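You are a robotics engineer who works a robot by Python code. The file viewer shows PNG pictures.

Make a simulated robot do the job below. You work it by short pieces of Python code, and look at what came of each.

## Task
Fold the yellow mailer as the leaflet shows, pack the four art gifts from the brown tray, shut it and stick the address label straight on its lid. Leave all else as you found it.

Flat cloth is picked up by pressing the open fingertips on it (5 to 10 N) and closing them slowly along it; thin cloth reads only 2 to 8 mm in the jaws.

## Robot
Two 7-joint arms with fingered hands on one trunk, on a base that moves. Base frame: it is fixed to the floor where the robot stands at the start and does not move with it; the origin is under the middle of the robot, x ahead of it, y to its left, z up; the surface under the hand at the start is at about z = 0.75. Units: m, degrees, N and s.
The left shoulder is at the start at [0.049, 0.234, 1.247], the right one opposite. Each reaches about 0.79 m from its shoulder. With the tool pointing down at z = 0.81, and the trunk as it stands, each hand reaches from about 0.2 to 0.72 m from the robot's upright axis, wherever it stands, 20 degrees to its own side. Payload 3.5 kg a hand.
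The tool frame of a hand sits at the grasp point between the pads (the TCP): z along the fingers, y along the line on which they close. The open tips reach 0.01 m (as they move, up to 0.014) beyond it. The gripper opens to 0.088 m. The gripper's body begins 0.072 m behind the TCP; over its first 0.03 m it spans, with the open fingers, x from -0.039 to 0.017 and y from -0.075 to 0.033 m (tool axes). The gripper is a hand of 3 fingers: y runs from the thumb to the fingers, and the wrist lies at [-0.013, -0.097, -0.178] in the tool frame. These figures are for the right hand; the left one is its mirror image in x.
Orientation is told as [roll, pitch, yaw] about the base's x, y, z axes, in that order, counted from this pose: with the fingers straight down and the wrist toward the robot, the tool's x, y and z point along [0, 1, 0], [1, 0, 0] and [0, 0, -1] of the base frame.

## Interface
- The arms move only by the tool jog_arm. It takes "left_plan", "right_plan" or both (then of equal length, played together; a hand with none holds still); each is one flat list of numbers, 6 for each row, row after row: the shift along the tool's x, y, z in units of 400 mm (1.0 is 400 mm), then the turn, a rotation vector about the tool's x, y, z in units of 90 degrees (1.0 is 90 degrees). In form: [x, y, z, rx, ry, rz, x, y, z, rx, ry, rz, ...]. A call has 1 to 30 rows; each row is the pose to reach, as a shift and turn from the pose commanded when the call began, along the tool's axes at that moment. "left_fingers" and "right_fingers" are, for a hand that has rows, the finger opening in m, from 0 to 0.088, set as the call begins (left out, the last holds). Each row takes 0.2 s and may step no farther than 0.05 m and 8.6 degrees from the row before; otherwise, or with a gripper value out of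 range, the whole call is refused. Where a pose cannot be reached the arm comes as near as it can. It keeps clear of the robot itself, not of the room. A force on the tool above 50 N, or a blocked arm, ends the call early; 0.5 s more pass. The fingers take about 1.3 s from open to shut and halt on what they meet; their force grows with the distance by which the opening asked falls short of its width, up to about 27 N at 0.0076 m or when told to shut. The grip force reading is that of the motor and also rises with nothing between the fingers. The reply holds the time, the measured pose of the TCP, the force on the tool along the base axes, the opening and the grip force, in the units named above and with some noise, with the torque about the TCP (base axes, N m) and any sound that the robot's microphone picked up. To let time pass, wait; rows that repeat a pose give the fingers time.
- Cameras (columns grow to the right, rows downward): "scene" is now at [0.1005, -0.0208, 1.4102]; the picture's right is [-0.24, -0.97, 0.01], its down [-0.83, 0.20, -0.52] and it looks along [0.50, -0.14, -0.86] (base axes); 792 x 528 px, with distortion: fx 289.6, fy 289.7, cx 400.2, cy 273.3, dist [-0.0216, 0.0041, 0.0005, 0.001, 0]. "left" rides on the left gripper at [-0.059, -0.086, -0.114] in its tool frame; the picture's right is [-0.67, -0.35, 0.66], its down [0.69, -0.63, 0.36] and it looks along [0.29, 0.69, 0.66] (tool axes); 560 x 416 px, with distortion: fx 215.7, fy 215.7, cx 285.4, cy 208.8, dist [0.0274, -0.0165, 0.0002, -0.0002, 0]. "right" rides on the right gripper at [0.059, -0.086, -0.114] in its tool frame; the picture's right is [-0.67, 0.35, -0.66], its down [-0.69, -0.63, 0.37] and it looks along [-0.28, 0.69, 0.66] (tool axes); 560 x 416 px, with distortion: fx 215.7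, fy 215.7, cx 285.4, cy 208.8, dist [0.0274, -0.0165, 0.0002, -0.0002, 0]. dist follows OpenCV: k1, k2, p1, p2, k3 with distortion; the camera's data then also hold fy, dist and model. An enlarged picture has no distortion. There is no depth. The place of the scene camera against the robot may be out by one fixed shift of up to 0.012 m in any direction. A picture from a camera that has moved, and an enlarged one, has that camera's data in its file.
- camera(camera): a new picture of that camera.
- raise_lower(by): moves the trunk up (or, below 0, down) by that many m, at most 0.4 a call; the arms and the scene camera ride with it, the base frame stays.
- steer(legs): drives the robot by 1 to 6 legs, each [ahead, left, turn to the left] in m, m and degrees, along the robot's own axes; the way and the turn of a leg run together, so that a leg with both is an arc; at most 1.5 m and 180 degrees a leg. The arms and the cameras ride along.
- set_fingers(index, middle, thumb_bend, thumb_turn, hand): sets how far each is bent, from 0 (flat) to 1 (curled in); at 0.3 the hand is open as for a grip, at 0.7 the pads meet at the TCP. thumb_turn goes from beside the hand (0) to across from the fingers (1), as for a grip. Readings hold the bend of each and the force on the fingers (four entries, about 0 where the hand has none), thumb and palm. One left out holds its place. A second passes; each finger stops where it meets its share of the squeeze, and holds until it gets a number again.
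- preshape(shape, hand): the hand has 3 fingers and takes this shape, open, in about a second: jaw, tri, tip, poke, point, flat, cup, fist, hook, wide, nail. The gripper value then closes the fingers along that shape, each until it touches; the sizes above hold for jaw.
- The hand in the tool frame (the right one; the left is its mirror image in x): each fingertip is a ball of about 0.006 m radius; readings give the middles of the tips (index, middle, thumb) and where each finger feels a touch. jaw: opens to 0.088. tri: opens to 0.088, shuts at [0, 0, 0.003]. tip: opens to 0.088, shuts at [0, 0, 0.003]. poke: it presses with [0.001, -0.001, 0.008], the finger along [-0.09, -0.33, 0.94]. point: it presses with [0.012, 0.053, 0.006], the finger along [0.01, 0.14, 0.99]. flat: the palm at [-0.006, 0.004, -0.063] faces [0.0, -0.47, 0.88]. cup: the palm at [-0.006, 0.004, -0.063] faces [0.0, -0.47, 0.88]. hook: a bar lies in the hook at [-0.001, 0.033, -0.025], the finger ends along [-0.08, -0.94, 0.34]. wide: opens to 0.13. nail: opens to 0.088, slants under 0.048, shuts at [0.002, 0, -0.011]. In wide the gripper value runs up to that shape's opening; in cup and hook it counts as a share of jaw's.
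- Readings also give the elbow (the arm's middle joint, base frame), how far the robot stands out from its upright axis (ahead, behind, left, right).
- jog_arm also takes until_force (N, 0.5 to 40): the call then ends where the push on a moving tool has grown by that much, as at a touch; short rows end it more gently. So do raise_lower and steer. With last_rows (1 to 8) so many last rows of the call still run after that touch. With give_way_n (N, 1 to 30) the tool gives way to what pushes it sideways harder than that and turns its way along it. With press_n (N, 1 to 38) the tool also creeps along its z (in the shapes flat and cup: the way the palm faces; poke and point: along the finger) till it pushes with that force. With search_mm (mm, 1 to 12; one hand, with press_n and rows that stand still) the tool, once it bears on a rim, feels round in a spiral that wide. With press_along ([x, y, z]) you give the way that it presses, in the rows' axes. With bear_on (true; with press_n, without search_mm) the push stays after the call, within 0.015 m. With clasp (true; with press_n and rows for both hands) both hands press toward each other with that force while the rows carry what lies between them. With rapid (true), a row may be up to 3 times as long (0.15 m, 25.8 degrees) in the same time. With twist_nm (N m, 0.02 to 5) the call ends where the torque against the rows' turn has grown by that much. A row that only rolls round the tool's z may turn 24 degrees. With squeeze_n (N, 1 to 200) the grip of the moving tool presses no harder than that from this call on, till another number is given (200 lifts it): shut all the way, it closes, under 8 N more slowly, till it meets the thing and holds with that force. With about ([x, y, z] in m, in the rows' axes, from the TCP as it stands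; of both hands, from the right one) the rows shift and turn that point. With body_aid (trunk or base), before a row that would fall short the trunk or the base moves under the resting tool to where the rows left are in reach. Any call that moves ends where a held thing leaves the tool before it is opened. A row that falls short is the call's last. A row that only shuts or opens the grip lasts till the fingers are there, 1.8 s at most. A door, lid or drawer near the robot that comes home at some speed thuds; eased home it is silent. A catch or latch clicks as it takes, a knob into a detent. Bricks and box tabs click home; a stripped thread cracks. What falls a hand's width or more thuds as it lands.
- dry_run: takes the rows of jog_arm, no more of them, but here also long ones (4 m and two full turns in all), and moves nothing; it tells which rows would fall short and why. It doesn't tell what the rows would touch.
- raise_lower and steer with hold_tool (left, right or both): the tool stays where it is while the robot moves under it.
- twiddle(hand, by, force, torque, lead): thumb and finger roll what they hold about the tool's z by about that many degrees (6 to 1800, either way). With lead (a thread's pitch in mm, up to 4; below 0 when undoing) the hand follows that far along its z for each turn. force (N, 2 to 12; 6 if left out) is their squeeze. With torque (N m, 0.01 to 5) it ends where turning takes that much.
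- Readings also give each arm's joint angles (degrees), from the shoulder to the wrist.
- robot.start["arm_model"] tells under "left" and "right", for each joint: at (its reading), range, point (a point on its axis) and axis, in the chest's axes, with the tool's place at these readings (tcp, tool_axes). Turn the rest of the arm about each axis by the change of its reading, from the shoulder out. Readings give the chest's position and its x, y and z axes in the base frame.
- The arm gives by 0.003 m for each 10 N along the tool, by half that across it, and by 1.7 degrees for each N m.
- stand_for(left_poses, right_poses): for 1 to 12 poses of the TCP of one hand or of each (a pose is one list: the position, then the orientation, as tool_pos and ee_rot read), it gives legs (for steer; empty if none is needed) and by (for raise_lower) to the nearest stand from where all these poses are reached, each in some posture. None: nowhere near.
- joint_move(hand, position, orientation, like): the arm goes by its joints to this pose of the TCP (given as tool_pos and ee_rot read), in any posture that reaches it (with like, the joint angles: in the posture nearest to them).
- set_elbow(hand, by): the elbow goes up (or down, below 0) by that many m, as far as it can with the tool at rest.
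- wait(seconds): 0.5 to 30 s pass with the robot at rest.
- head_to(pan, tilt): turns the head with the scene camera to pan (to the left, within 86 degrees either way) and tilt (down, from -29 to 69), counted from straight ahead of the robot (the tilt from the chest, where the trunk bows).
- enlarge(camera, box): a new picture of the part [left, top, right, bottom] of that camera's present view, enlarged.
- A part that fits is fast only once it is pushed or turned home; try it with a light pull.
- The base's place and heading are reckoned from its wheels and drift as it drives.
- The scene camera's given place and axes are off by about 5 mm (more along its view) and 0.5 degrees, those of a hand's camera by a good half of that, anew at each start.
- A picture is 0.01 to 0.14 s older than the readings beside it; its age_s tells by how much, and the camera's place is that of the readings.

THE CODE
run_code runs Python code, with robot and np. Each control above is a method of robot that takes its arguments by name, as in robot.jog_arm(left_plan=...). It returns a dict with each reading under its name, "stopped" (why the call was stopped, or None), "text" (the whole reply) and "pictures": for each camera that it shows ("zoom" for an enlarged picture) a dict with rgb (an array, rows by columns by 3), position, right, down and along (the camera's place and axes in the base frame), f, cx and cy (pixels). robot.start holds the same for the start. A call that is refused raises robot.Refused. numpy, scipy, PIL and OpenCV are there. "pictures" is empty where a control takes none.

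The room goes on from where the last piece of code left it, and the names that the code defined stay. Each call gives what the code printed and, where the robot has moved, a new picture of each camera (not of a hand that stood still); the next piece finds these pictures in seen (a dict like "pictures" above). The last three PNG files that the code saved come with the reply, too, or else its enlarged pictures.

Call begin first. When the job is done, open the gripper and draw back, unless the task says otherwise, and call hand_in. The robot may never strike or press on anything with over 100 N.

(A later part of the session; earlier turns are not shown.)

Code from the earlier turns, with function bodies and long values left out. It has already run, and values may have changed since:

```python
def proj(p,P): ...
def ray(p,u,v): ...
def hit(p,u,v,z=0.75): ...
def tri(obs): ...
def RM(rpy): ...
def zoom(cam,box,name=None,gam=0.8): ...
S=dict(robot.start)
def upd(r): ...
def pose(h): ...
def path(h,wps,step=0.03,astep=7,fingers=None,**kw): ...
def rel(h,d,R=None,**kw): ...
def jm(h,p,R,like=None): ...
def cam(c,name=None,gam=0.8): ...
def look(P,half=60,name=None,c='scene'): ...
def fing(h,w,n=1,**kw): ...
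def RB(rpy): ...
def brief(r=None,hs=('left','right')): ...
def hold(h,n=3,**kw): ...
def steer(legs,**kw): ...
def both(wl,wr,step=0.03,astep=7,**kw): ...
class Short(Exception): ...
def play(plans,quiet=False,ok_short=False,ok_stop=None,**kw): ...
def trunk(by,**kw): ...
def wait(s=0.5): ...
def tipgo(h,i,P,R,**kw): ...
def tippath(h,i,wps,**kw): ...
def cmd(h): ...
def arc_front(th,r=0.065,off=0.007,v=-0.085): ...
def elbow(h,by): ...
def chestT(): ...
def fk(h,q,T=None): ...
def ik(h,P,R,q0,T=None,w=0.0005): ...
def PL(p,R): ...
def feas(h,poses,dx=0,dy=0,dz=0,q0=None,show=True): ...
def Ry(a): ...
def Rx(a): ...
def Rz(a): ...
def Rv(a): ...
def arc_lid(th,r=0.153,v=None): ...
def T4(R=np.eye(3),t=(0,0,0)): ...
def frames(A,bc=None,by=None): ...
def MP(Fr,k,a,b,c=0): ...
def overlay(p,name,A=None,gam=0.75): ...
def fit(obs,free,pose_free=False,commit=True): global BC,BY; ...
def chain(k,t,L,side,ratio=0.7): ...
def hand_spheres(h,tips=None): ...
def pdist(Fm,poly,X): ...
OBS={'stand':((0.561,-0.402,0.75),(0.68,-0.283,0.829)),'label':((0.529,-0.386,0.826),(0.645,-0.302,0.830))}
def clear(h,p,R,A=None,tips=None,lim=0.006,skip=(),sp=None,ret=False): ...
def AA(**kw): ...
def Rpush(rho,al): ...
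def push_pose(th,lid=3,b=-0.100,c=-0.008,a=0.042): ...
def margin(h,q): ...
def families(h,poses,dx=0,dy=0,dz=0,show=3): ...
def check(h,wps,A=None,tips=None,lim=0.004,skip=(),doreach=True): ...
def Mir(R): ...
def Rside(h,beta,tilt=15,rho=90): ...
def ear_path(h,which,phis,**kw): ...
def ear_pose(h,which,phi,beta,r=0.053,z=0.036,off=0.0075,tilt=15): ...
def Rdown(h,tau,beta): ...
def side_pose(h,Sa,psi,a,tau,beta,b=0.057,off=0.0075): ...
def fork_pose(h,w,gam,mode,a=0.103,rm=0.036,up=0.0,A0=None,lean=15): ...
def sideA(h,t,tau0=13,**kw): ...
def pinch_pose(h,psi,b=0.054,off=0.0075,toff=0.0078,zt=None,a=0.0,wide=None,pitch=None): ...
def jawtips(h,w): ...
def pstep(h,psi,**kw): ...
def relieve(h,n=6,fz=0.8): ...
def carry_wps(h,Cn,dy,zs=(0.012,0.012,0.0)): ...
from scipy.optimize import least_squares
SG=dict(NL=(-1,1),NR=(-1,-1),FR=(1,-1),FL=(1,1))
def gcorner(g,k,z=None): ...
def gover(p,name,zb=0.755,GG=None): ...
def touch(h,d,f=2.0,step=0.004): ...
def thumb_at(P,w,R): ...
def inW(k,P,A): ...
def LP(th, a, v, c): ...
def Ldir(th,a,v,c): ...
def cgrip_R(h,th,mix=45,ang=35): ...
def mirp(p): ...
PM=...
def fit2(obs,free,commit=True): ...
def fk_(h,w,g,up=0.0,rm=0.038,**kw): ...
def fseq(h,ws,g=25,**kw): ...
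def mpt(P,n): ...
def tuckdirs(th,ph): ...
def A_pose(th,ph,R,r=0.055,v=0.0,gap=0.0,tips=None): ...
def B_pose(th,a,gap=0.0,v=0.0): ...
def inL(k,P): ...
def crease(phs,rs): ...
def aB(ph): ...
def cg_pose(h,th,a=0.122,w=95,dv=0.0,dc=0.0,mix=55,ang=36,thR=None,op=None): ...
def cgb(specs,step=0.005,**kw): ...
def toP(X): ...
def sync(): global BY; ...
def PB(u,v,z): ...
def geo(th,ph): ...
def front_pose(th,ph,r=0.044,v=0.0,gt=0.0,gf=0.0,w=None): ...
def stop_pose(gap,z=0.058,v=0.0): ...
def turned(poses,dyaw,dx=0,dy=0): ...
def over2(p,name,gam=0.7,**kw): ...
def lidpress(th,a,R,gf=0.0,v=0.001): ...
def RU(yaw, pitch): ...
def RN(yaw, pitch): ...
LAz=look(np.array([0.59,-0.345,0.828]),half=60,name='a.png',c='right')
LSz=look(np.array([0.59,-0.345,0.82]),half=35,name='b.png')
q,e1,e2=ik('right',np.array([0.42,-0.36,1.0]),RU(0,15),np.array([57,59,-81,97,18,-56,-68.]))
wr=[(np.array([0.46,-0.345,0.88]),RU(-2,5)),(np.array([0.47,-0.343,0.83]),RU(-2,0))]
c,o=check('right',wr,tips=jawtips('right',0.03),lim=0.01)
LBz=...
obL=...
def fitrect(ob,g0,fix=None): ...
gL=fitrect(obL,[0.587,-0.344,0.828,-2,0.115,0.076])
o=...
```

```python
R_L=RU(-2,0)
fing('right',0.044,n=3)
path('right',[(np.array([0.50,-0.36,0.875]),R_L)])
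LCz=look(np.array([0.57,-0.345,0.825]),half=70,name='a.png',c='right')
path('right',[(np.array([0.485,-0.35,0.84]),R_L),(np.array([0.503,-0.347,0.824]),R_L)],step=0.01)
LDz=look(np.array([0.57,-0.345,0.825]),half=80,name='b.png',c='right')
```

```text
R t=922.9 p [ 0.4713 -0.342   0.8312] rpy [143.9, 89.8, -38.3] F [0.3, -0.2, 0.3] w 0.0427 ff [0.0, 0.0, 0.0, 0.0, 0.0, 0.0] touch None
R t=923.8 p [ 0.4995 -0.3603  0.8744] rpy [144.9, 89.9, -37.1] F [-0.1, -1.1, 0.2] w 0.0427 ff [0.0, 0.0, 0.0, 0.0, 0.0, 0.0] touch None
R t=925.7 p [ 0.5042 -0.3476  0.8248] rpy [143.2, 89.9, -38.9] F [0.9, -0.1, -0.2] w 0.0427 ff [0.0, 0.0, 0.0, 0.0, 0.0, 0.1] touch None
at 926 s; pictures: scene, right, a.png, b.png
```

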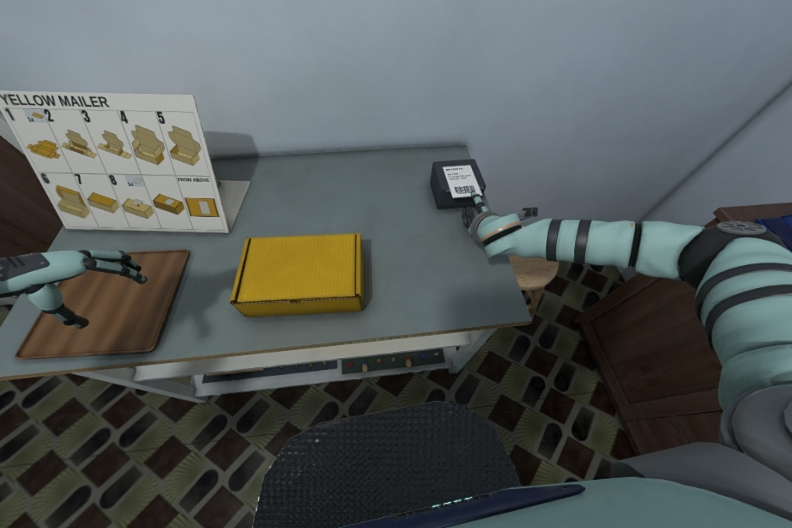

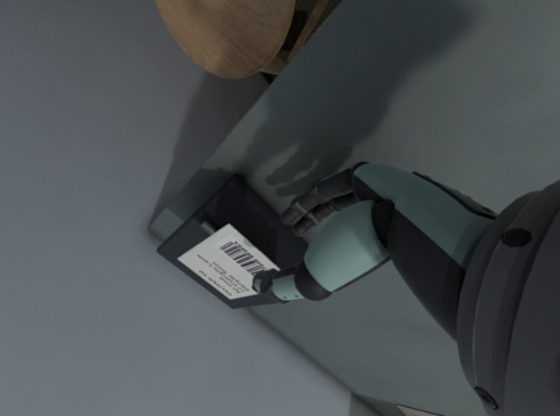

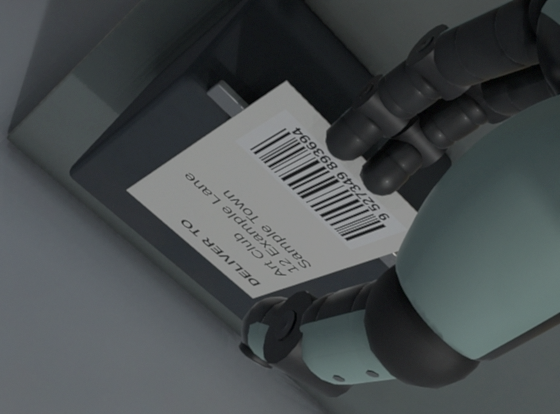

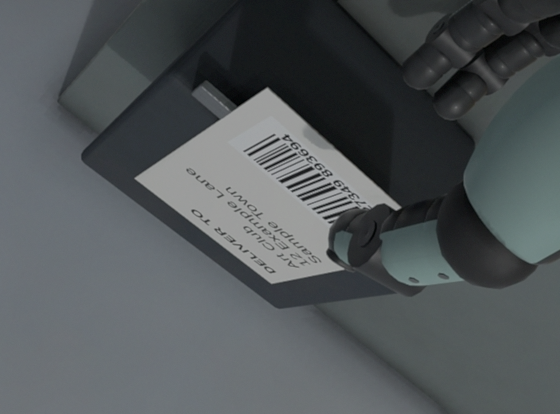

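```python
obL2=[(LBz,dict(NR=(261,81),FR=(140,170),FL=(284,281))),(LCz,dict(NR=(285,80),FR=(126,190),FL=(253,298))),(LDz,dict(NR=(268,86),FR=(134,179),FL=(272,284)))]
gL=fitrect(obL2,gL)
for k in ('NR','FR','FL'): print(k,tri(*[(p,*d[k]) for p,d in obL2]) if False else '')
def tri2(obs):
    A=np.zeros((3,3)); b=np.zeros(3)
    for p,px in obs:
        o,d=ray(p,*px); d=d/np.linalg.norm(d); M=np.eye(3)-np.outer(d,d); A+=M; b+=M@o
    return np.linalg.solve(A,b)
for k in ('NR','FR','FL'): print(k,tri2([(p,d[k]) for p,d in obL2]))
print('bar front top right',tri2([(LBz,(204,73)),(LCz,(222,80)),(LDz,(207,80))]))
print('near',gcorner(gL,'NL'),gcorner(gL,'NR'))
```

```text
[ 0.5818 -0.3444  0.8217 -1.5275  0.1174  0.0774] rms 0.47
NR 
FR 
FL 
NR [ 0.5237 -0.3814  0.8207]
FR [ 0.6375 -0.3848  0.8224]
FL [ 0.6389 -0.3083  0.823 ]
bar front top right [ 0.547  -0.3939  0.8181]
near [ 0.5241 -0.3042  0.8217] [ 0.5221 -0.3815  0.8217]
at 926 s; pictures: none, as the robot has not moved
```

```python
fing('right',0.022,n=3)
R_L=RU(-1.7,0)
path('right',[(np.array([0.51,-0.3435,0.8222]),R_L)],step=0.005)
path('right',[(np.array([0.533,-0.3438,0.8222]),R_L)],step=0.004,until_force=2.5)
print(S['stopped'])
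LEz=look(np.array([0.545,-0.345,0.822]),half=75,name='a.png',c='right')
z=look(np.array([0.56,-0.345,0.82]),half=35,name='b.png')
```

```text
R t=927.2 p [ 0.5041 -0.348   0.8253] rpy [144.4, 89.8, -37.8] F [-0.3, 0.2, 0.0] w 0.0206 ff [0.0, 0.0, 0.0, 0.0, 0.1, 0.0] touch None
R t=927.9 p [ 0.5103 -0.3423  0.8219] rpy [-53.3, 89.5, 125.1] F [-0.9, 0.6, 0.6] w 0.0201 ff [0.1, 0.1, 0.0, 0.1, 0.0, 0.1] touch None
R t=929.6 p [ 0.5317 -0.3429  0.8216] rpy [106.1, 89.8, -75.4] F [0.4, -0.8, 0.3] w 0.0201 ff [0.1, 0.0, 0.1, 0.0, 0.0, 0.0] touch None
None
at 930 s; pictures: scene, right, a.png, b.png
```

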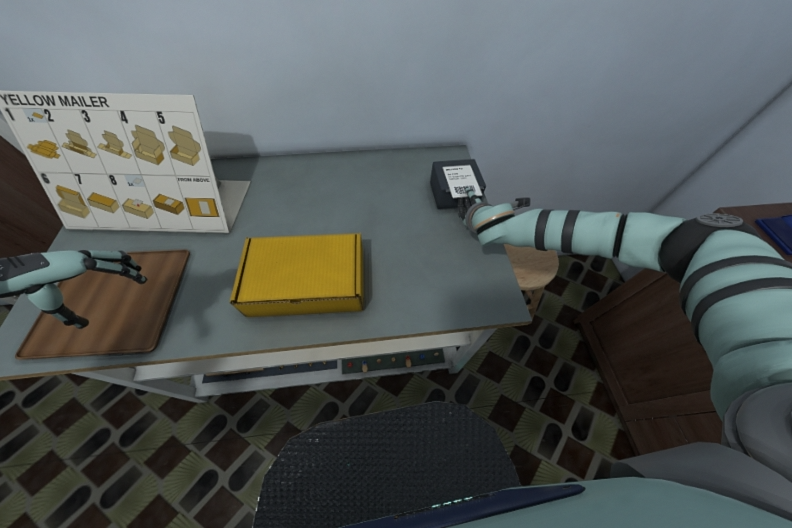

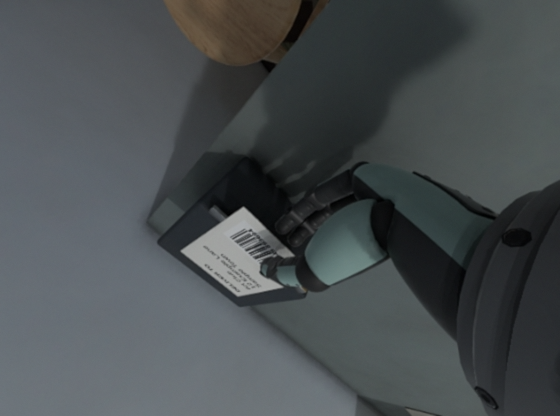

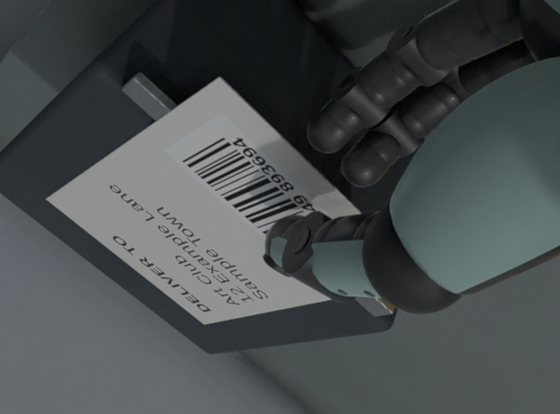

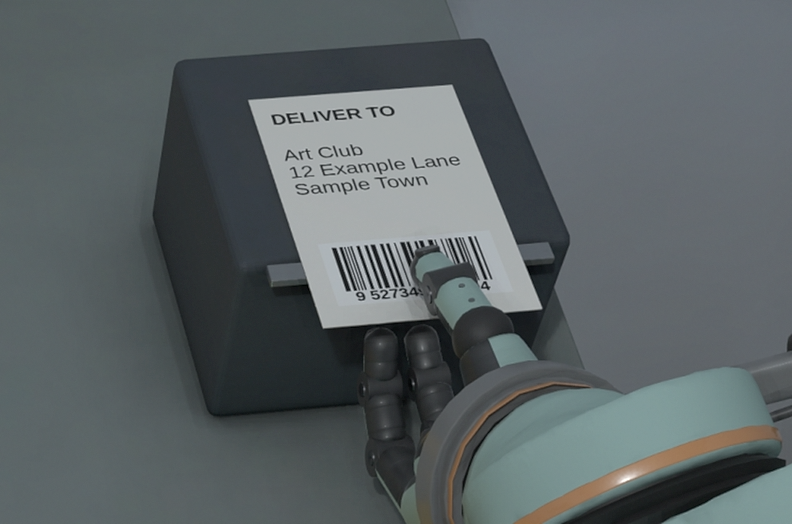

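```python
path('right',[(np.array([0.5355,-0.3438,0.8222]),R_L)],step=0.002,until_force=2.5)
print(S['stopped'])
fing('right',0.0,n=5,squeeze_n=14)
print(S['right_fingertips'],S['right_gripper_width'],S['right_gripper_force'],S.pop('heard',None))
LFz=look(np.array([0.545,-0.345,0.822]),half=75,name='a.png',c='right')
z=look(np.array([0.56,-0.345,0.82]),half=35,name='b.png')
```

```text
R t=930.4 p [ 0.5374 -0.3444  0.823 ] rpy [109.4, 89.9, -72.2] F [0.0, -0.1, -0.2] w 0.0201 ff [0.1, 0.1, 0.0, 0.0, 0.0, 0.1] touch None
None
R t=932.4 p [ 0.5361 -0.3451  0.8236] rpy [112.8, 89.8, -68.8] F [1.5, -0.7, 2.7] w 0.0 ff [5.6, 3.7, 0.0, 0.0, 12.0, 0.1] touch [[0.0033, -0.0025, 0.0024], [-0.0083, -0.0015, 0.0031], [0.0007, -0.0022, 0.0016]]
[[0.0032, 0.0016, 0.0019], [-0.0092, 0.0019, 0.0036], [0.0004, -0.0062, 0.0018]] 0.0 14.4 None
at 932 s; pictures: scene, right, a.png, b.png
```

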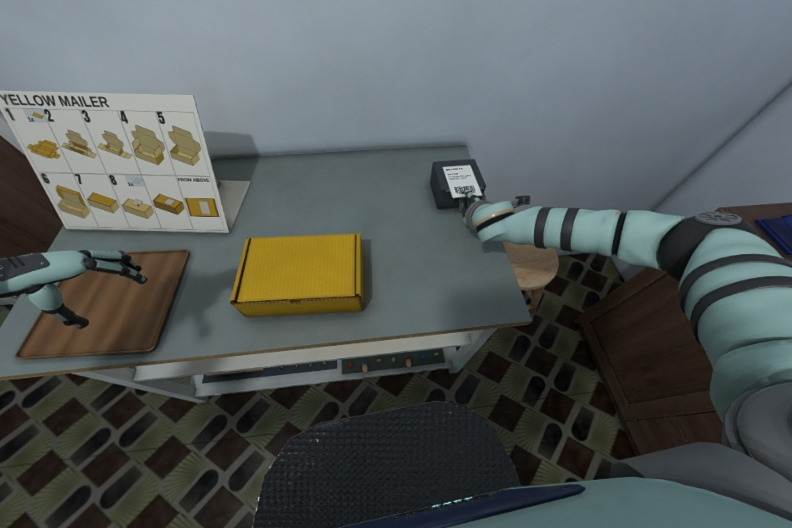

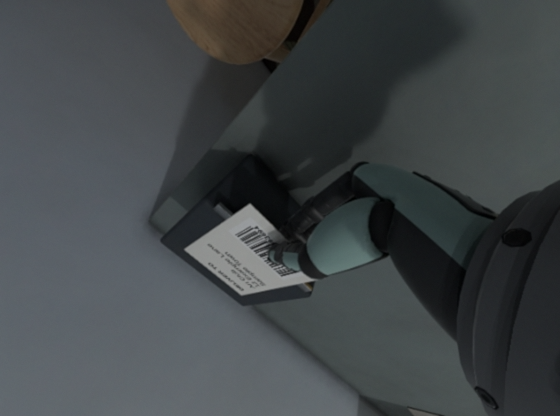

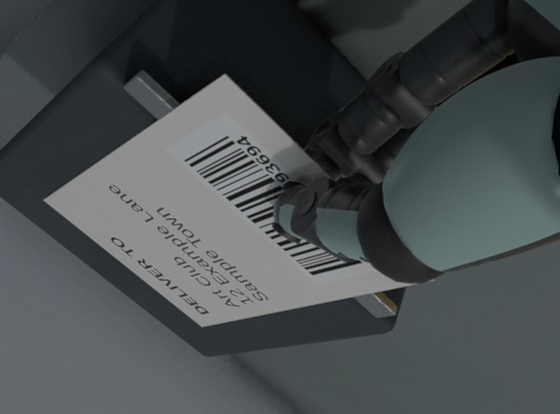

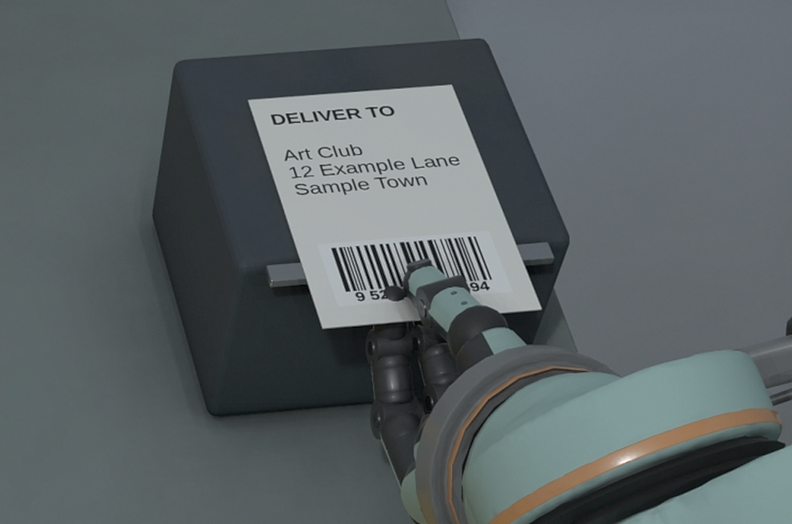

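```python
rel('right',[0,0,0.0025],step=0.001)
rel('right',[-0.004,0,0.003],step=0.001,until_force=6)
print(S['stopped'],S.pop('heard',None))
z=look(np.array([0.56,-0.345,0.82]),half=35,name='b.png')
LFz=look(np.array([0.545,-0.345,0.822]),half=75,name='a.png',c='right')
```

```text
R t=933.5 p [ 0.5355 -0.3454  0.8249] rpy [104.3, 89.7, -77.3] F [0.1, 0.4, 0.4] w 0.0 ff [7.4, 4.1, 0.0, 0.0, 11.5, 0.0] touch [[0.0034, -0.0013, 0.0014], [-0.0095, -0.0026, 0.003], [-0.0002, -0.0024, 0.0016]]
R t=934.8 p [ 0.5328 -0.3443  0.8278] rpy [108.4, 89.8, -73.1] F [-0.9, -0.3, 1.4] w 0.0 ff [7.5, 4.0, 0.0, 0.0, 11.5, 0.0] touch [[0.0026, -0.0008, 0.0022], [-0.0095, -0.0018, 0.0021], [0.0003, -0.0021, 0.0023]]
None None
at 935 s; pictures: scene, right, b.png, a.png
```

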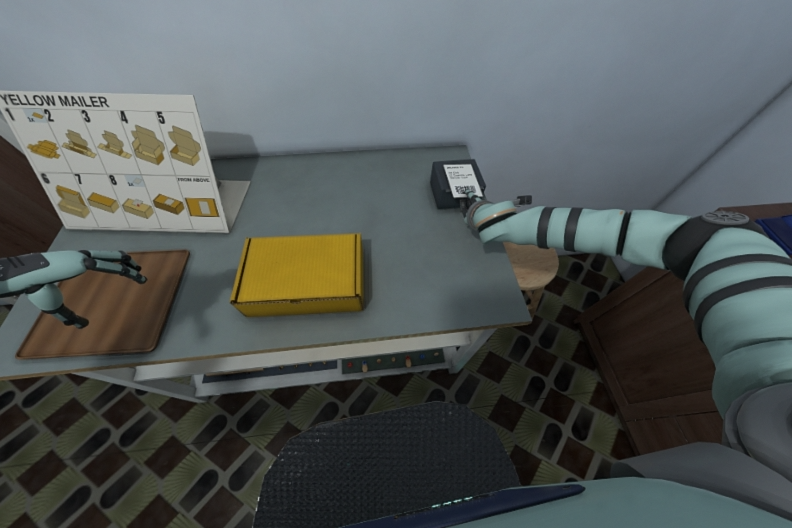

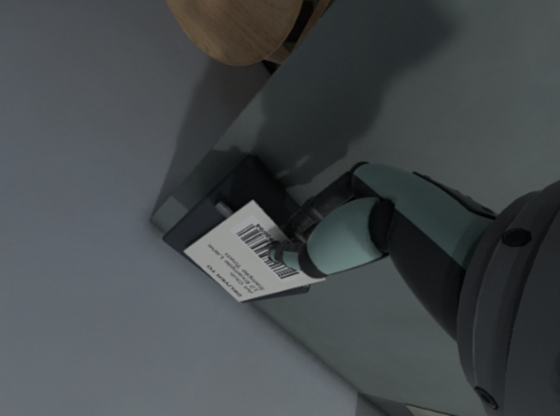

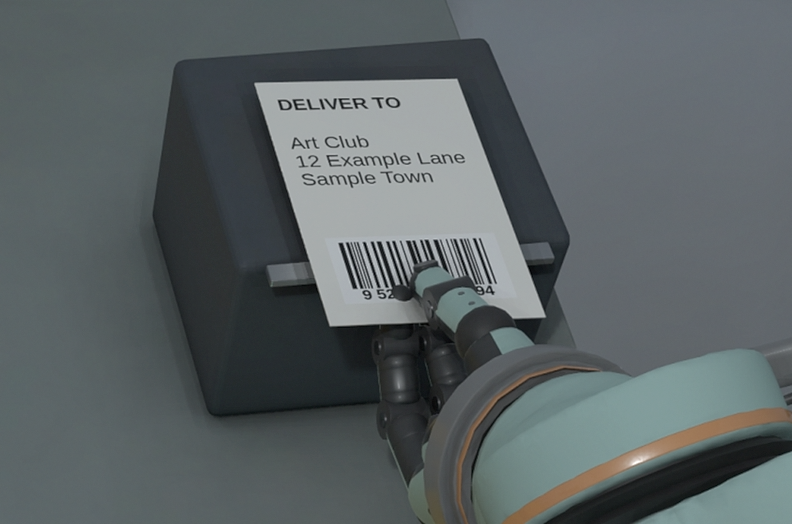

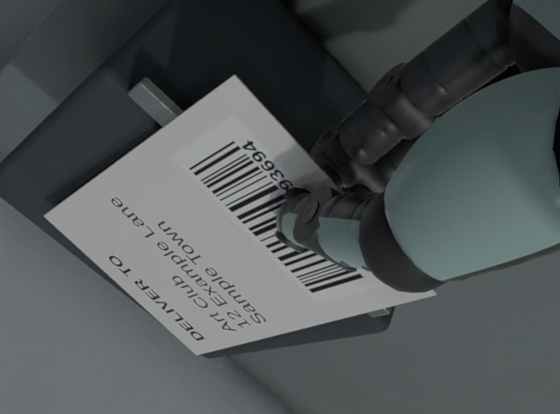

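```python
wr=[(np.array([0.52,-0.344,0.87]),R_L),(np.array([0.47,-0.28,0.90]),RU(-3,5)),(np.array([0.40,-0.10,0.90]),RU(-5,12)),(PB(-0.046,-0.0195,0.145),RU(-6,15))]
c,o=check('right',wr+[(PB(-0.046,-0.0195,0.11),RU(-6,15)),(PB(-0.08,-0.0195,0.11),RU(-6,15))],tips=jawtips('right',0.0),lim=0.005)
path('right',wr[:1],step=0.008)
if o:
    path('right',wr[1:],step=0.02,astep=3)
print(S['right_joint angles'],S['right_elbow'])
r=robot.head_to(pan=8,tilt=58); upd(r)
Zs=look(PB(0,-0.01,0.09),half=80,name='zs.png')
Zr=cam('right','zr.png',gam=0.6)
```

```text
check right {'label:index2': (2, 0.0), 'label:index3': (-4, 0.0), 'label:indextip': (-4, 0.0), 'label:middle2': (2, 0.0), 'label:middle3': (-4, 0.0), 'label:middletip': (-4, 0.0)} every row is in reach
R t=936.4 p [ 0.5188 -0.345   0.871 ] rpy [-111.2, 89.7, 66.6] F [-0.7, 0.0, 0.9] w 0.0 ff [6.0, 4.9, 0.0, 0.0, 11.0, 0.0] touch [[0.0052, 0.0005, 0.0032], [-0.0085, -0.0014, 0.0018], [0.0, -0.0016, 0.0019]]
R t=941.5 p [0.3459 0.0465 0.8954] rpy [0.8, 75.0, 175.0] F [-0.2, 0.5, 0.9] w 0.0 ff [7.3, 4.4, 0.0, 0.1, 11.6, 0.1] touch [[0.0063, 0.0002, 0.003], [-0.0093, -0.0014, 0.0017], [-0.0001, -0.0015, 0.0022]]
[75.1, 1.5, -76.4, 89.2, 71.6, -125.7, -34.1] [0.2207, -0.2135, 1.0452]
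at 943 s; pictures: scene, right, zs.png, zr.png
```

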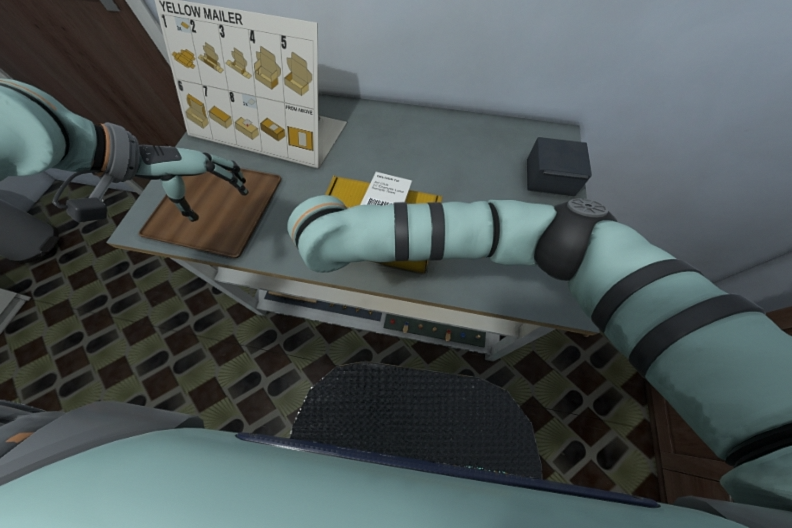

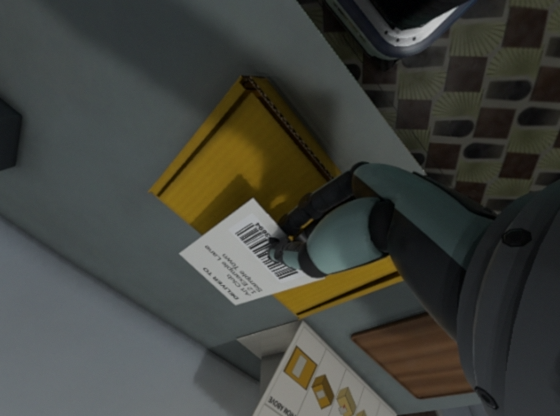

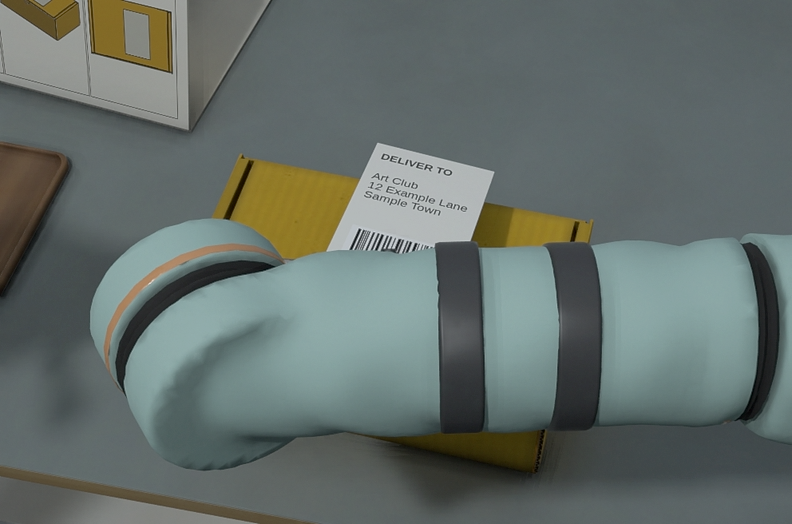

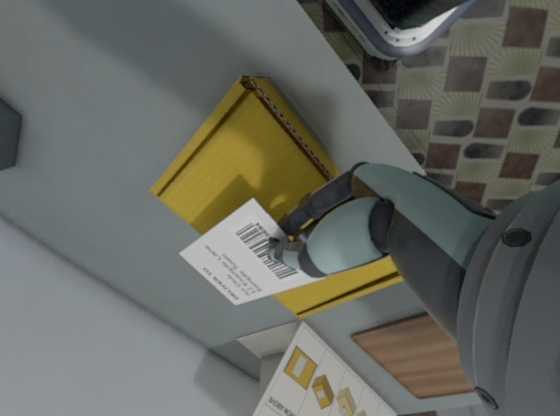

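```python
OBS.pop('label',None)
fing('left',0.0,n=3,squeeze_n=10)
wl=[(np.array([0.36,0.25,0.93]),RM([0,0,-60])),(np.array([0.44,0.16,0.875]),RM([0,0,-85]))]
c,o=check('left',wl,tips=jawtips('left',0.0),lim=0.01)
if o and not c: path('left',wl)
Zl=zoom('left',[230,60,480,300],'zl.png',gam=0.7)
Zr=zoom('right',[135,60,405,330],'zr.png',gam=0.7)
Zs=look(PB(0,-0.01,0.09),half=80,name='zs.png')
```

```text
L t=946.2 p [0.2765 0.2883 0.969 ] rpy [0.0, -0.2, -43.1] F [0.3, 0.5, -0.8] w 0.0001 ff [0.0, 0.1, 0.1, 0.1, 0.0, 0.0] touch None
check left {} every row is in reach
L t=949.5 p [0.4407 0.1589 0.8751] rpy [-0.1, 0.1, -85.3] F [0.1, 0.8, 0.8] w 0.0001 ff [0.0, 0.1, 0.0, 0.0, 0.0, 0.1] touch None
at 953 s; pictures: scene, left, zl.png, zr.png, zs.png
```

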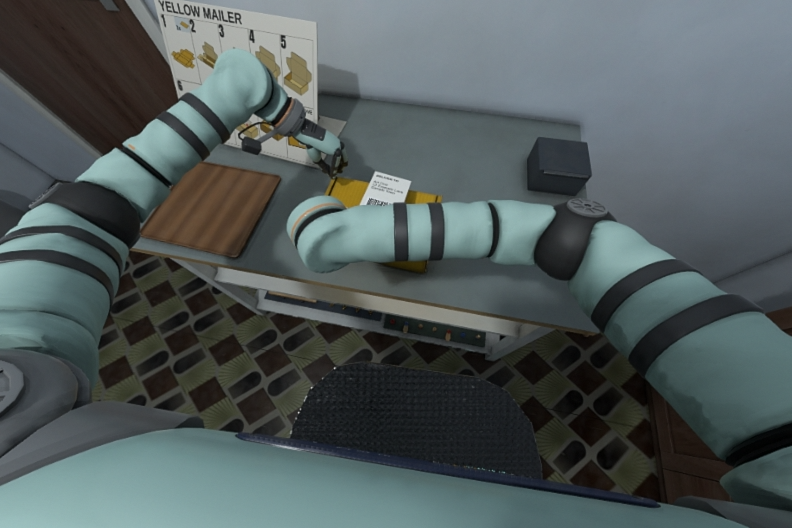

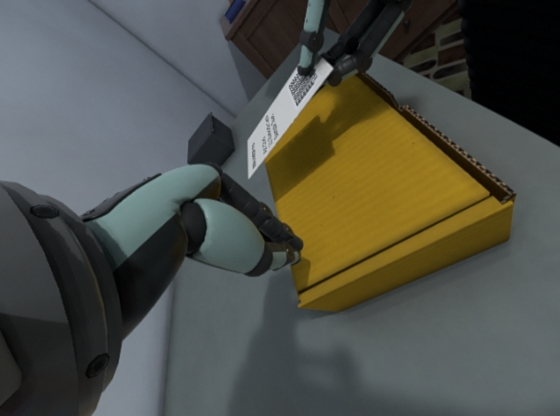

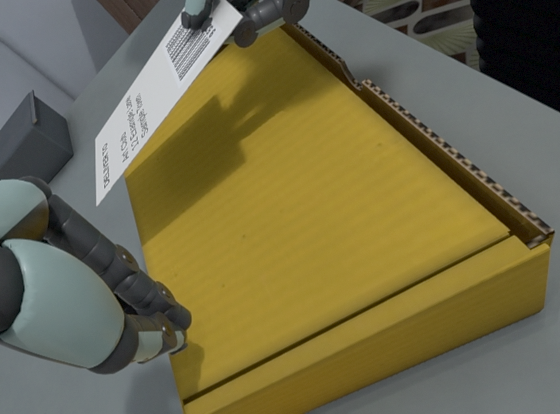

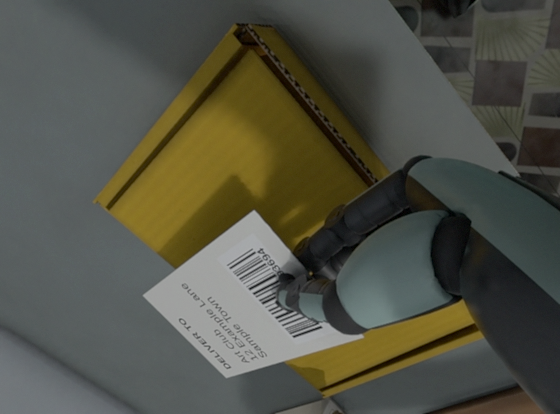

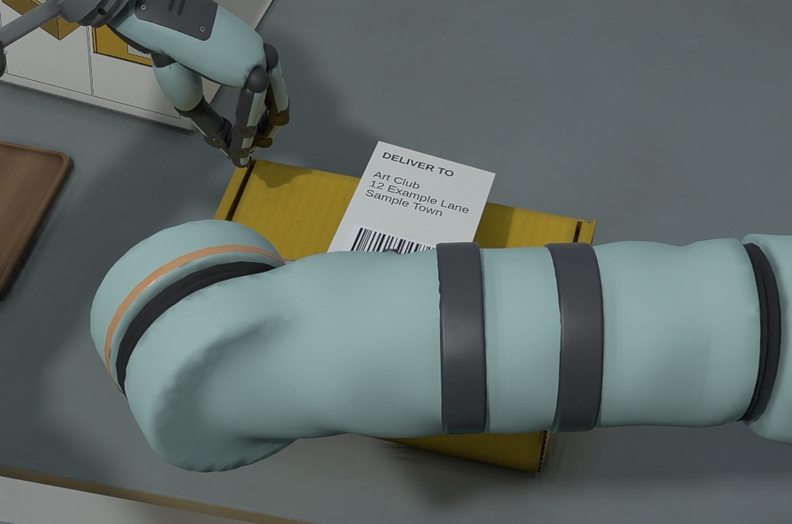

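```python
from scipy.spatial.transform import Rotation as Rot
LL,LW=0.1157,0.0764
def lcorner(T,k): return T[0]+T[1]@np.array([SG[k][0]*LL/2,SG[k][1]*LW/2,0])
def fitlabel(ob,T0,show=True,wts=None):
    def mk(x): return (T0[0]+x[:3],Rot.from_rotvec(x[3:]).as_matrix()@T0[1])
    def res(x):
        T=mk(x); o=[]
        for i,(p,d) in enumerate(ob):
            for k,px in d.items():
                o+=list((np.array(proj(p,lcorner(T,k))).ravel()[:2]-px)/p['f']*250*(wts[i] if wts else 1))
        return o
    r=least_squares(res,np.zeros(6),x_scale=[.002]*3+[.02]*3); T=mk(r.x)
    if show: print('label centre',toP(T[0]),'ypr',Rot.from_matrix(Rz(-PM['yaw'])@T[1]).as_euler('ZYX',degrees=True).round(1),'rms',np.sqrt(np.mean(np.square(r.fun))).round(2))
    return T
PM.update(db=-0.003,L=0.153)
obB=[(Zr,dict(lidR=(251,51),hR=(107,211),hL=(323,390),btR=(93,201))),(Zl,dict(lidL=(510,233),hL=(183,402),ftL=(553,232),fbL=(544,308))),(Zs,dict(hL=(255,160),hR=(579,220),btR=(595,220),fbR=(539,472)))]
for o in obB: fit2([o],['x','y','yaw'],commit=False)
r=fit2(obB,['x','y','yaw','db','L']); sync()
obT=[(Zr,dict(NR=(254,210),FR=(143,295),FL=(226,378),NL=(364,337))),(Zl,dict(FL=(97,205),FR=(96,141),NL=(243,17))),(Zs,dict(FL=(379,141),FR=(495,174)))]
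p,R=pose('right')
T0=(p+R[:,2]*0.047,Rz(-6)@Ry(15))
Tr=fitlabel(obT[:1],T0); Tl=fitlabel(obT[:2],T0); Ta=fitlabel(obT,T0)
for T in (Tr,Tl,Ta): print('in tool',R.T@(T[0]-p),[toP(lcorner(T,k)).round(4).tolist() for k in ('NL','NR','FR','FL')])
```

```text
{'x': 0.3813, 'y': 0.0675, 'yaw': -5.6047} rms mm 2.02
{'x': 0.3933, 'y': 0.0596, 'yaw': -4.8879} rms mm 1.29
{'x': 0.3872, 'y': 0.0602, 'yaw': -5.9628} rms mm 1.98
{'x': 0.3905, 'y': 0.0619, 'yaw': -6.4322, 'db': -0.0094, 'L': 0.1485} rms mm 4.06
label centre [-0.0002 -0.0181  0.1345] ypr [1.  9.5 7.2] rms 0.13
label centre [ 0.0012 -0.0198  0.1368] ypr [0.4 9.  9.3] rms 3.95
label centre [ 0.0012 -0.02    0.1368] ypr [0.3 9.  9.2] rms 3.54
in tool [-0.0017 -0.0006  0.0434] [[-0.0571, 0.0188, 0.1488], [-0.0574, -0.0571, 0.1393], [0.0567, -0.055, 0.1203], [0.057, 0.0208, 0.1297]]
in tool [-0.     -0.0031  0.0441] [[-0.0553, 0.0174, 0.1519], [-0.0566, -0.058, 0.1397], [0.0576, -0.0571, 0.1216], [0.059, 0.0183, 0.1338]]
in tool [ 0.0002 -0.0031  0.0441] [[-0.0552, 0.0174, 0.1519], [-0.0567, -0.058, 0.1398], [0.0576, -0.0574, 0.1217], [0.0591, 0.018, 0.1338]]
at 953 s; pictures: none, as the robot has not moved
```

```python
PM.update(x=0.388,y=0.0625,yaw=-5.8,db=-0.005,L=0.151); sync()
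def label_to(T,u,v,z,pitch=16,dyaw=0.0,roll=0.0):
    # tool pose that puts the label's far-edge middle at PB(u,v,z)
    p,R=pose('right'); Rd=Rz(PM['yaw']+dyaw)@Ry(pitch)@Rx(roll)
    far=T[0]+T[1]@np.array([LL/2,0,0]); D=Rd@T[1].T
    return PB(u,v,z)+D@(p-far),D@R
Tm=(0.5*(Tr[0]+Tl[0]),Rot.from_matrix([Tr[1],Tl[1]]).mean().as_matrix())
pt,Rt=label_to(Tm,0.058,-0.0195,0.078+0.012)
print(toP(pt),Rt[:,2],Rt[:,0])
c,o=check('right',[(pt,Rt)],tips=jawtips('right',0.0),lim=0.008)
if o and not c: path('right',[(pt,Rt)],step=0.008,astep=2)
path('left',[(PB(0.062,0.06,0.115),RB([0,0,-85]))])
Zl=zoom('left',[230,20,530,300],'zl.png',gam=0.7)
Zr=zoom('right',[135,60,435,380],'zr.png',gam=0.7)
Zs=look(PB(0,-0.01,0.09),half=80,name='zs.png')
```

```text
[-0.0389 -0.02    0.1206] [ 0.9227 -0.1086 -0.3699] [-0.0596 -0.9881  0.1415]
check right {} every row is in reach
R t=956.7 p [0.3461 0.0464 0.8679] rpy [20.4, 66.7, -164.9] F [-0.3, -0.3, 0.6] w 0.0 ff [6.6, 4.6, 0.0, 0.0, 11.2, 0.0] touch [[0.0064, -0.0002, 0.0024], [-0.0084, -0.0015, 0.0019], [-0.0003, -0.0008, 0.0013]]
L t=958.0 p [0.4562 0.1153 0.8667] rpy [-0.1, 0.3, -90.8] F [-0.6, 0.8, 0.2] w 0.0001 ff [0.0, 0.0, 0.1, 0.0, 0.0, 0.1] touch None
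at 961 s; pictures: scene, right, left, zl.png, zr.png, zs.png
```

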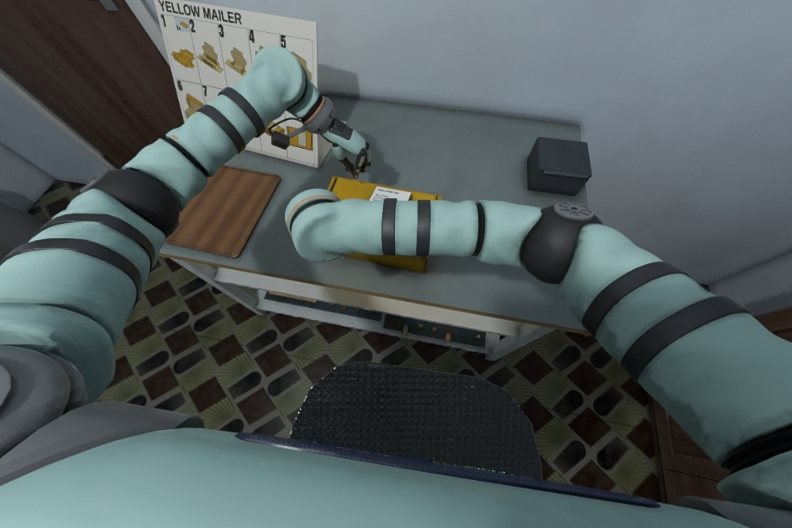

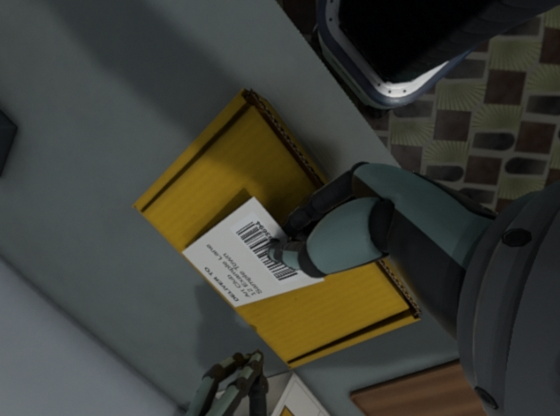

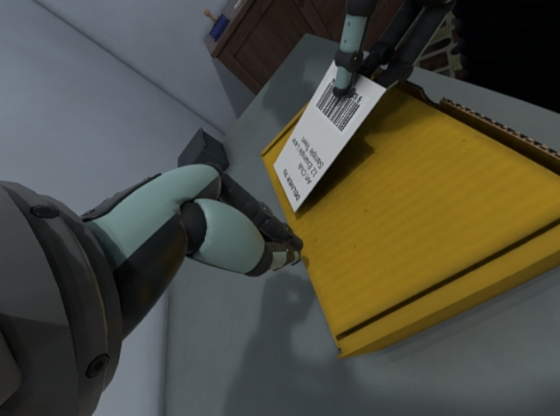

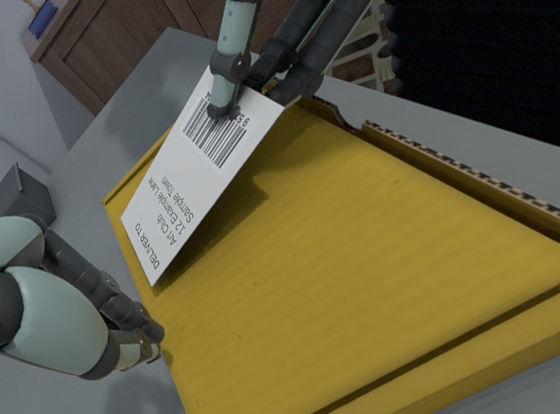

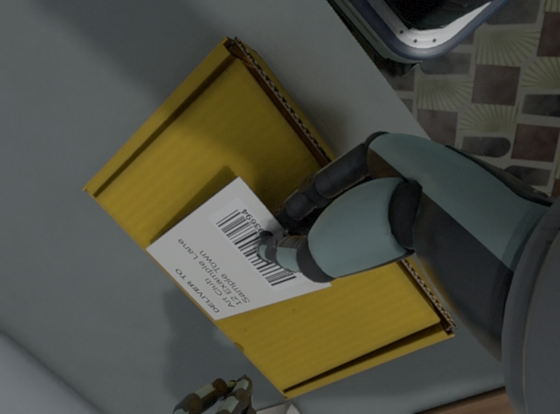

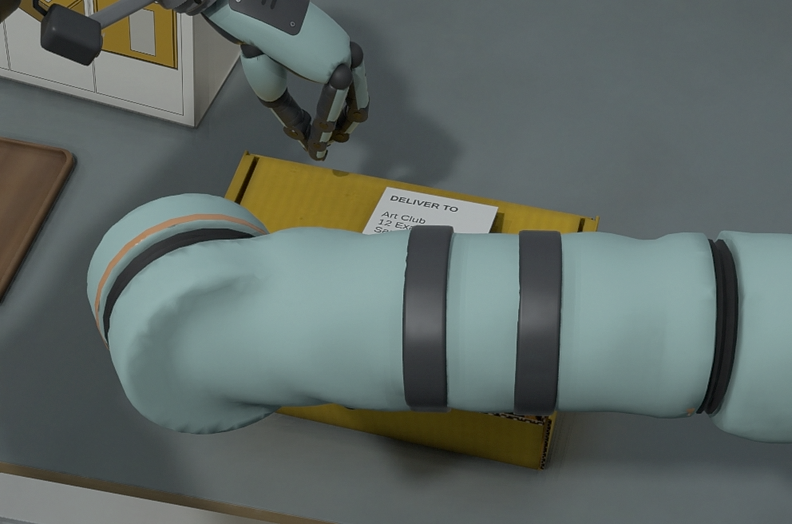

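```python
BP=dict(btL=(0.080,0.1255,0.078),btR=(0.080,-0.1255,0.078),stL=(-0.080,0.1255,0.078),stR=(-0.080,-0.1255,0.078),fbL=(-0.080,0.1235,0.001),fbR=(-0.080,-0.1235,0.001))
def joint(ob,l0=(0,-0.0195,0.105,0,16,0),flat=False):
    def cams(x):
        out=[]
        for i,(p,d) in enumerate(ob):
            c=x[9+6*i:15+6*i]; Q=Rot.from_rotvec(np.radians(c[3:])).as_matrix(); q=dict(p)
            q['position']=np.array(p['position'])+c[:3]
            for k in ('right','down','along'): q[k]=Q@np.array(p[k])
            out.append(q)
        return out
    def lab(x,k): return x[3:6]+Rz(x[6])@Ry(x[7])@Rx(x[8])@np.array([SG[k][0]*LL/2,SG[k][1]*LW/2,0])
    def res(x):
        o=[]; W=lambda q: np.array([x[0],x[1],0.75])+Rz(x[2])@np.array(q)
        for q,(p,d) in zip(cams(x),ob):
            for k,px in d.items():
                X=W(BP[k]) if k in BP else W(lab(x,k))
                dist=(X-q['position'])@q['along']
                sig=1.2 if k not in BP else np.hypot(1.2,0.0012*p['f']/dist)
                o+=list((np.array(proj(q,X)).ravel()[:2]-px)/sig)
        for i in range(len(ob)):
            c=x[9+6*i:15+6*i]; o+=list(c[:3]/0.004)+list(c[3:]/0.7)
        if flat: o+=[(x[5]-0.0765)/0.001,(x[7]+1.3)/0.5,x[8]/0.3]
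        return np.array(o)
    x0=np.r_[PM['x'],PM['y'],PM['yaw'],l0,np.zeros(6*len(ob))]
    r=least_squares(res,x0,x_scale=[.002,.002,1,.002,.002,.002,1,1,1]+[.002,.002,.002,1,1,1]*len(ob)); x=r.x
    print('box',x[:3].round(4),'label c',x[3:6].round(4),'ypr',x[6:9].round(1),'rms',np.sqrt(np.mean(r.fun**2)).round(2))
    print({k:lab(x,k).round(4).tolist() for k in ('FL','FR','NL','NR')})
    return x
ob=[(Zr,dict(btR=(83,190),btL=(286,399),stR=(226,37),stL=(456,336),NR=(240,176),FR=(146,249),FL=(217,321),NL=(332,287))),
(Zl,dict(FL=(153,287),FR=(121,217),NL=(285,107),btR=(102,203))),
(Zs,dict(FL=(387,187),FR=(497,207),btL=(245,151),btR=(600,217),fbR=(544,469)))]
x=joint(ob); joint(ob[:1])
```

```text
box [ 0.3882  0.0605 -5.951 ] label c [ 0.0035 -0.0219  0.1087] ypr [-0.1 16.2 -0.3] rms 0.55
{'FL': [0.0591, 0.0162, 0.0923], 'FR': [0.0591, -0.0602, 0.0927], 'NL': [-0.052, 0.0164, 0.1246], 'NR': [-0.052, -0.06, 0.125]}
box [ 0.3858  0.0649 -5.9611] label c [ 0.0034 -0.0229  0.1085] ypr [ 0.4 16.2  0.5] rms 0.41
{'FL': [0.0588, 0.0157, 0.0927], 'FR': [0.0592, -0.0607, 0.092], 'NL': [-0.0523, 0.0149, 0.125], 'NR': [-0.0519, -0.0615, 0.1243]}
at 961 s; pictures: none, as the robot has not moved
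```

```python
PM.update(x=0.3882,y=0.0605,yaw=-5.95); sync()
p,R=pose('right')
d=Rz(PM['yaw'])@np.array([-0.001,0.0025,0.0])
path('right',[(p+d+np.array([0,0,-0.006]),R),(p+d+np.array([0,0,-0.0135]),R)],step=0.002,until_force=2.5)
print(S['stopped'],S.pop('heard',None))
Zl=zoom('left',[230,20,530,300],'zl.png',gam=0.7)
Zr=zoom('right',[115,60,435,400],'zr.png',gam=0.7)
Zs=look(PB(0,-0.01,0.09),half=80,name='zs.png')
```

```text
R t=965.2 p [0.3467 0.0492 0.8569] rpy [20.5, 66.8, -164.7] F [-0.7, -0.4, 0.7] w 0.0 ff [6.5, 4.2, 0.0, 0.0, 10.7, 0.0] touch [[0.0058, 0.0, 0.0024], [-0.0083, -0.0023, 0.0021], [0.0001, -0.0011, 0.003]]
None None
at 968 s; pictures: scene, right, zl.png, zr.png, zs.png
```

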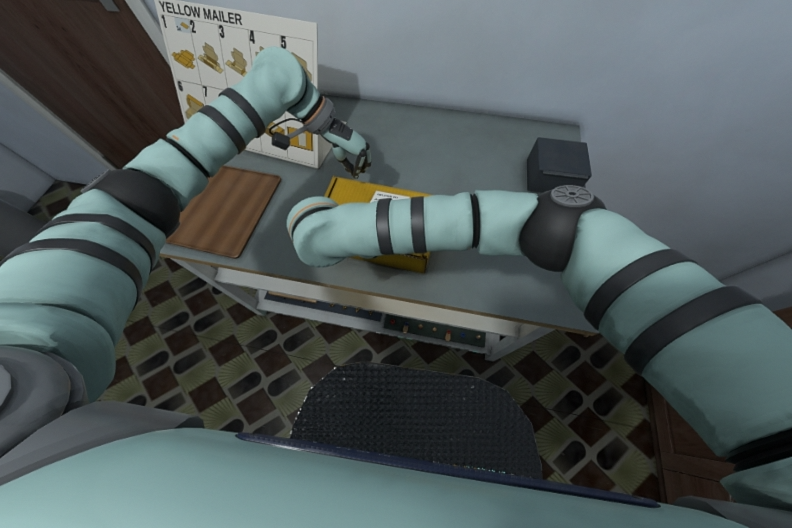

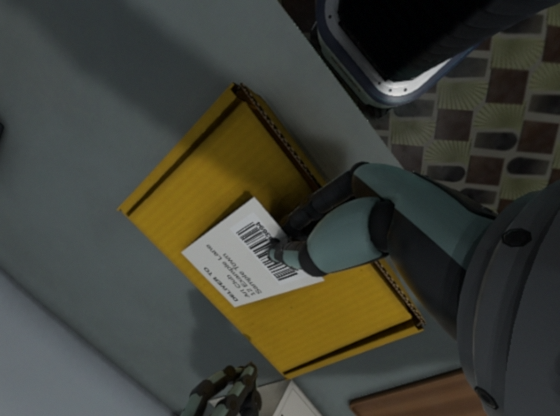

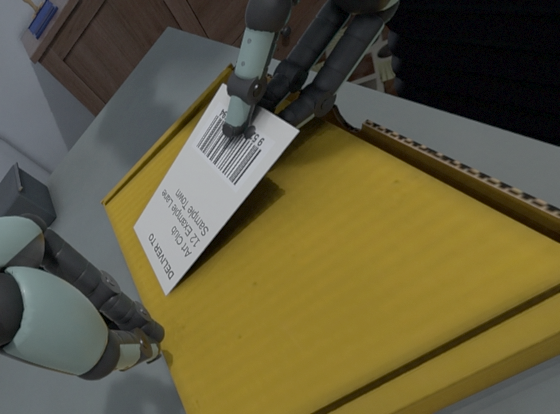

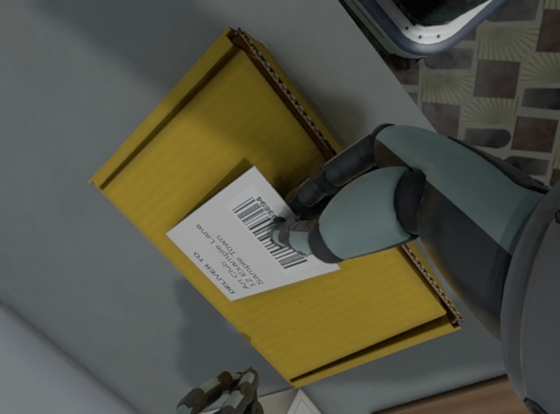

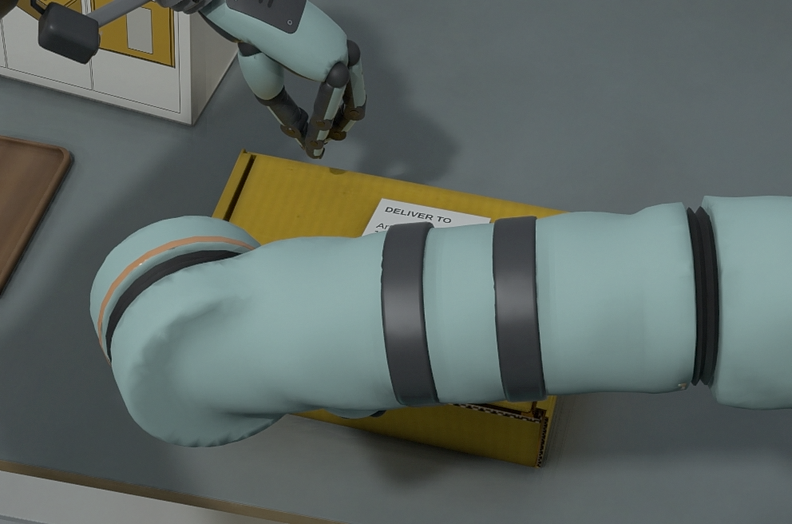

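```python
ob=[(Zr,dict(btR=(89,182),btL=(293,388),stR=(231,28),stL=(462,328),NR=(254,166),FR=(165,234),FL=(231,301),NL=(340,268))),
(Zl,dict(FL=(166,295),FR=(133,228),NL=(299,130),NR=(222,83),btR=(102,203))),
(Zs,dict(FL=(382,198),btL=(243,150),fbR=(540,466)))]
x=joint(ob,l0=(0,-0.0195,0.095,0,16,0))
p,R=pose('right')
path('right',[(p+np.array([0,0,-0.0025]),R)],step=0.001,until_force=2.5)
RP=RB([0,0,-90])
wl=[(PB(0.055,-0.0195,0.112),RP),(PB(0.054,-0.0195,0.100),RP)]
c,o=check('left',wl,tips=jawtips('left',0.0),lim=0.008)
if o and not c: path('left',wl,step=0.012)
Zl=zoom('left',[230,120,480,380],'zl.png',gam=0.7)
Zr=zoom('right',[140,180,340,340],'zr.png',gam=0.7)
```

```text
box [ 0.3883  0.0623 -5.9367] label c [ 0.004  -0.0203  0.0946] ypr [-0.1 15.9 -0.8] rms 0.32
{'FL': [0.0596, 0.0178, 0.0783], 'FR': [0.0598, -0.0586, 0.0793], 'NL': [-0.0517, 0.0179, 0.1099], 'NR': [-0.0515, -0.0585, 0.1109]}
R t=971.1 p [0.3447 0.0492 0.8542] rpy [20.5, 66.8, -164.8] F [0.6, -0.5, 0.6] w 0.0 ff [6.7, 4.5, 0.1, 0.0, 11.3, 0.0] touch [[0.0062, -0.0009, 0.0018], [-0.0078, -0.0025, 0.0015], [-0.0003, -0.0003, 0.0027]]
check left {} every row is in reach
L t=974.3 p [0.4409 0.036  0.8483] rpy [-0.4, 0.1, -95.7] F [0.0, 0.1, -0.2] w 0.0001 ff [0.0, 0.1, 0.0, 0.0, 0.0, 0.1] touch None
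at 976 s; pictures: scene, left, zl.png, zr.png
```

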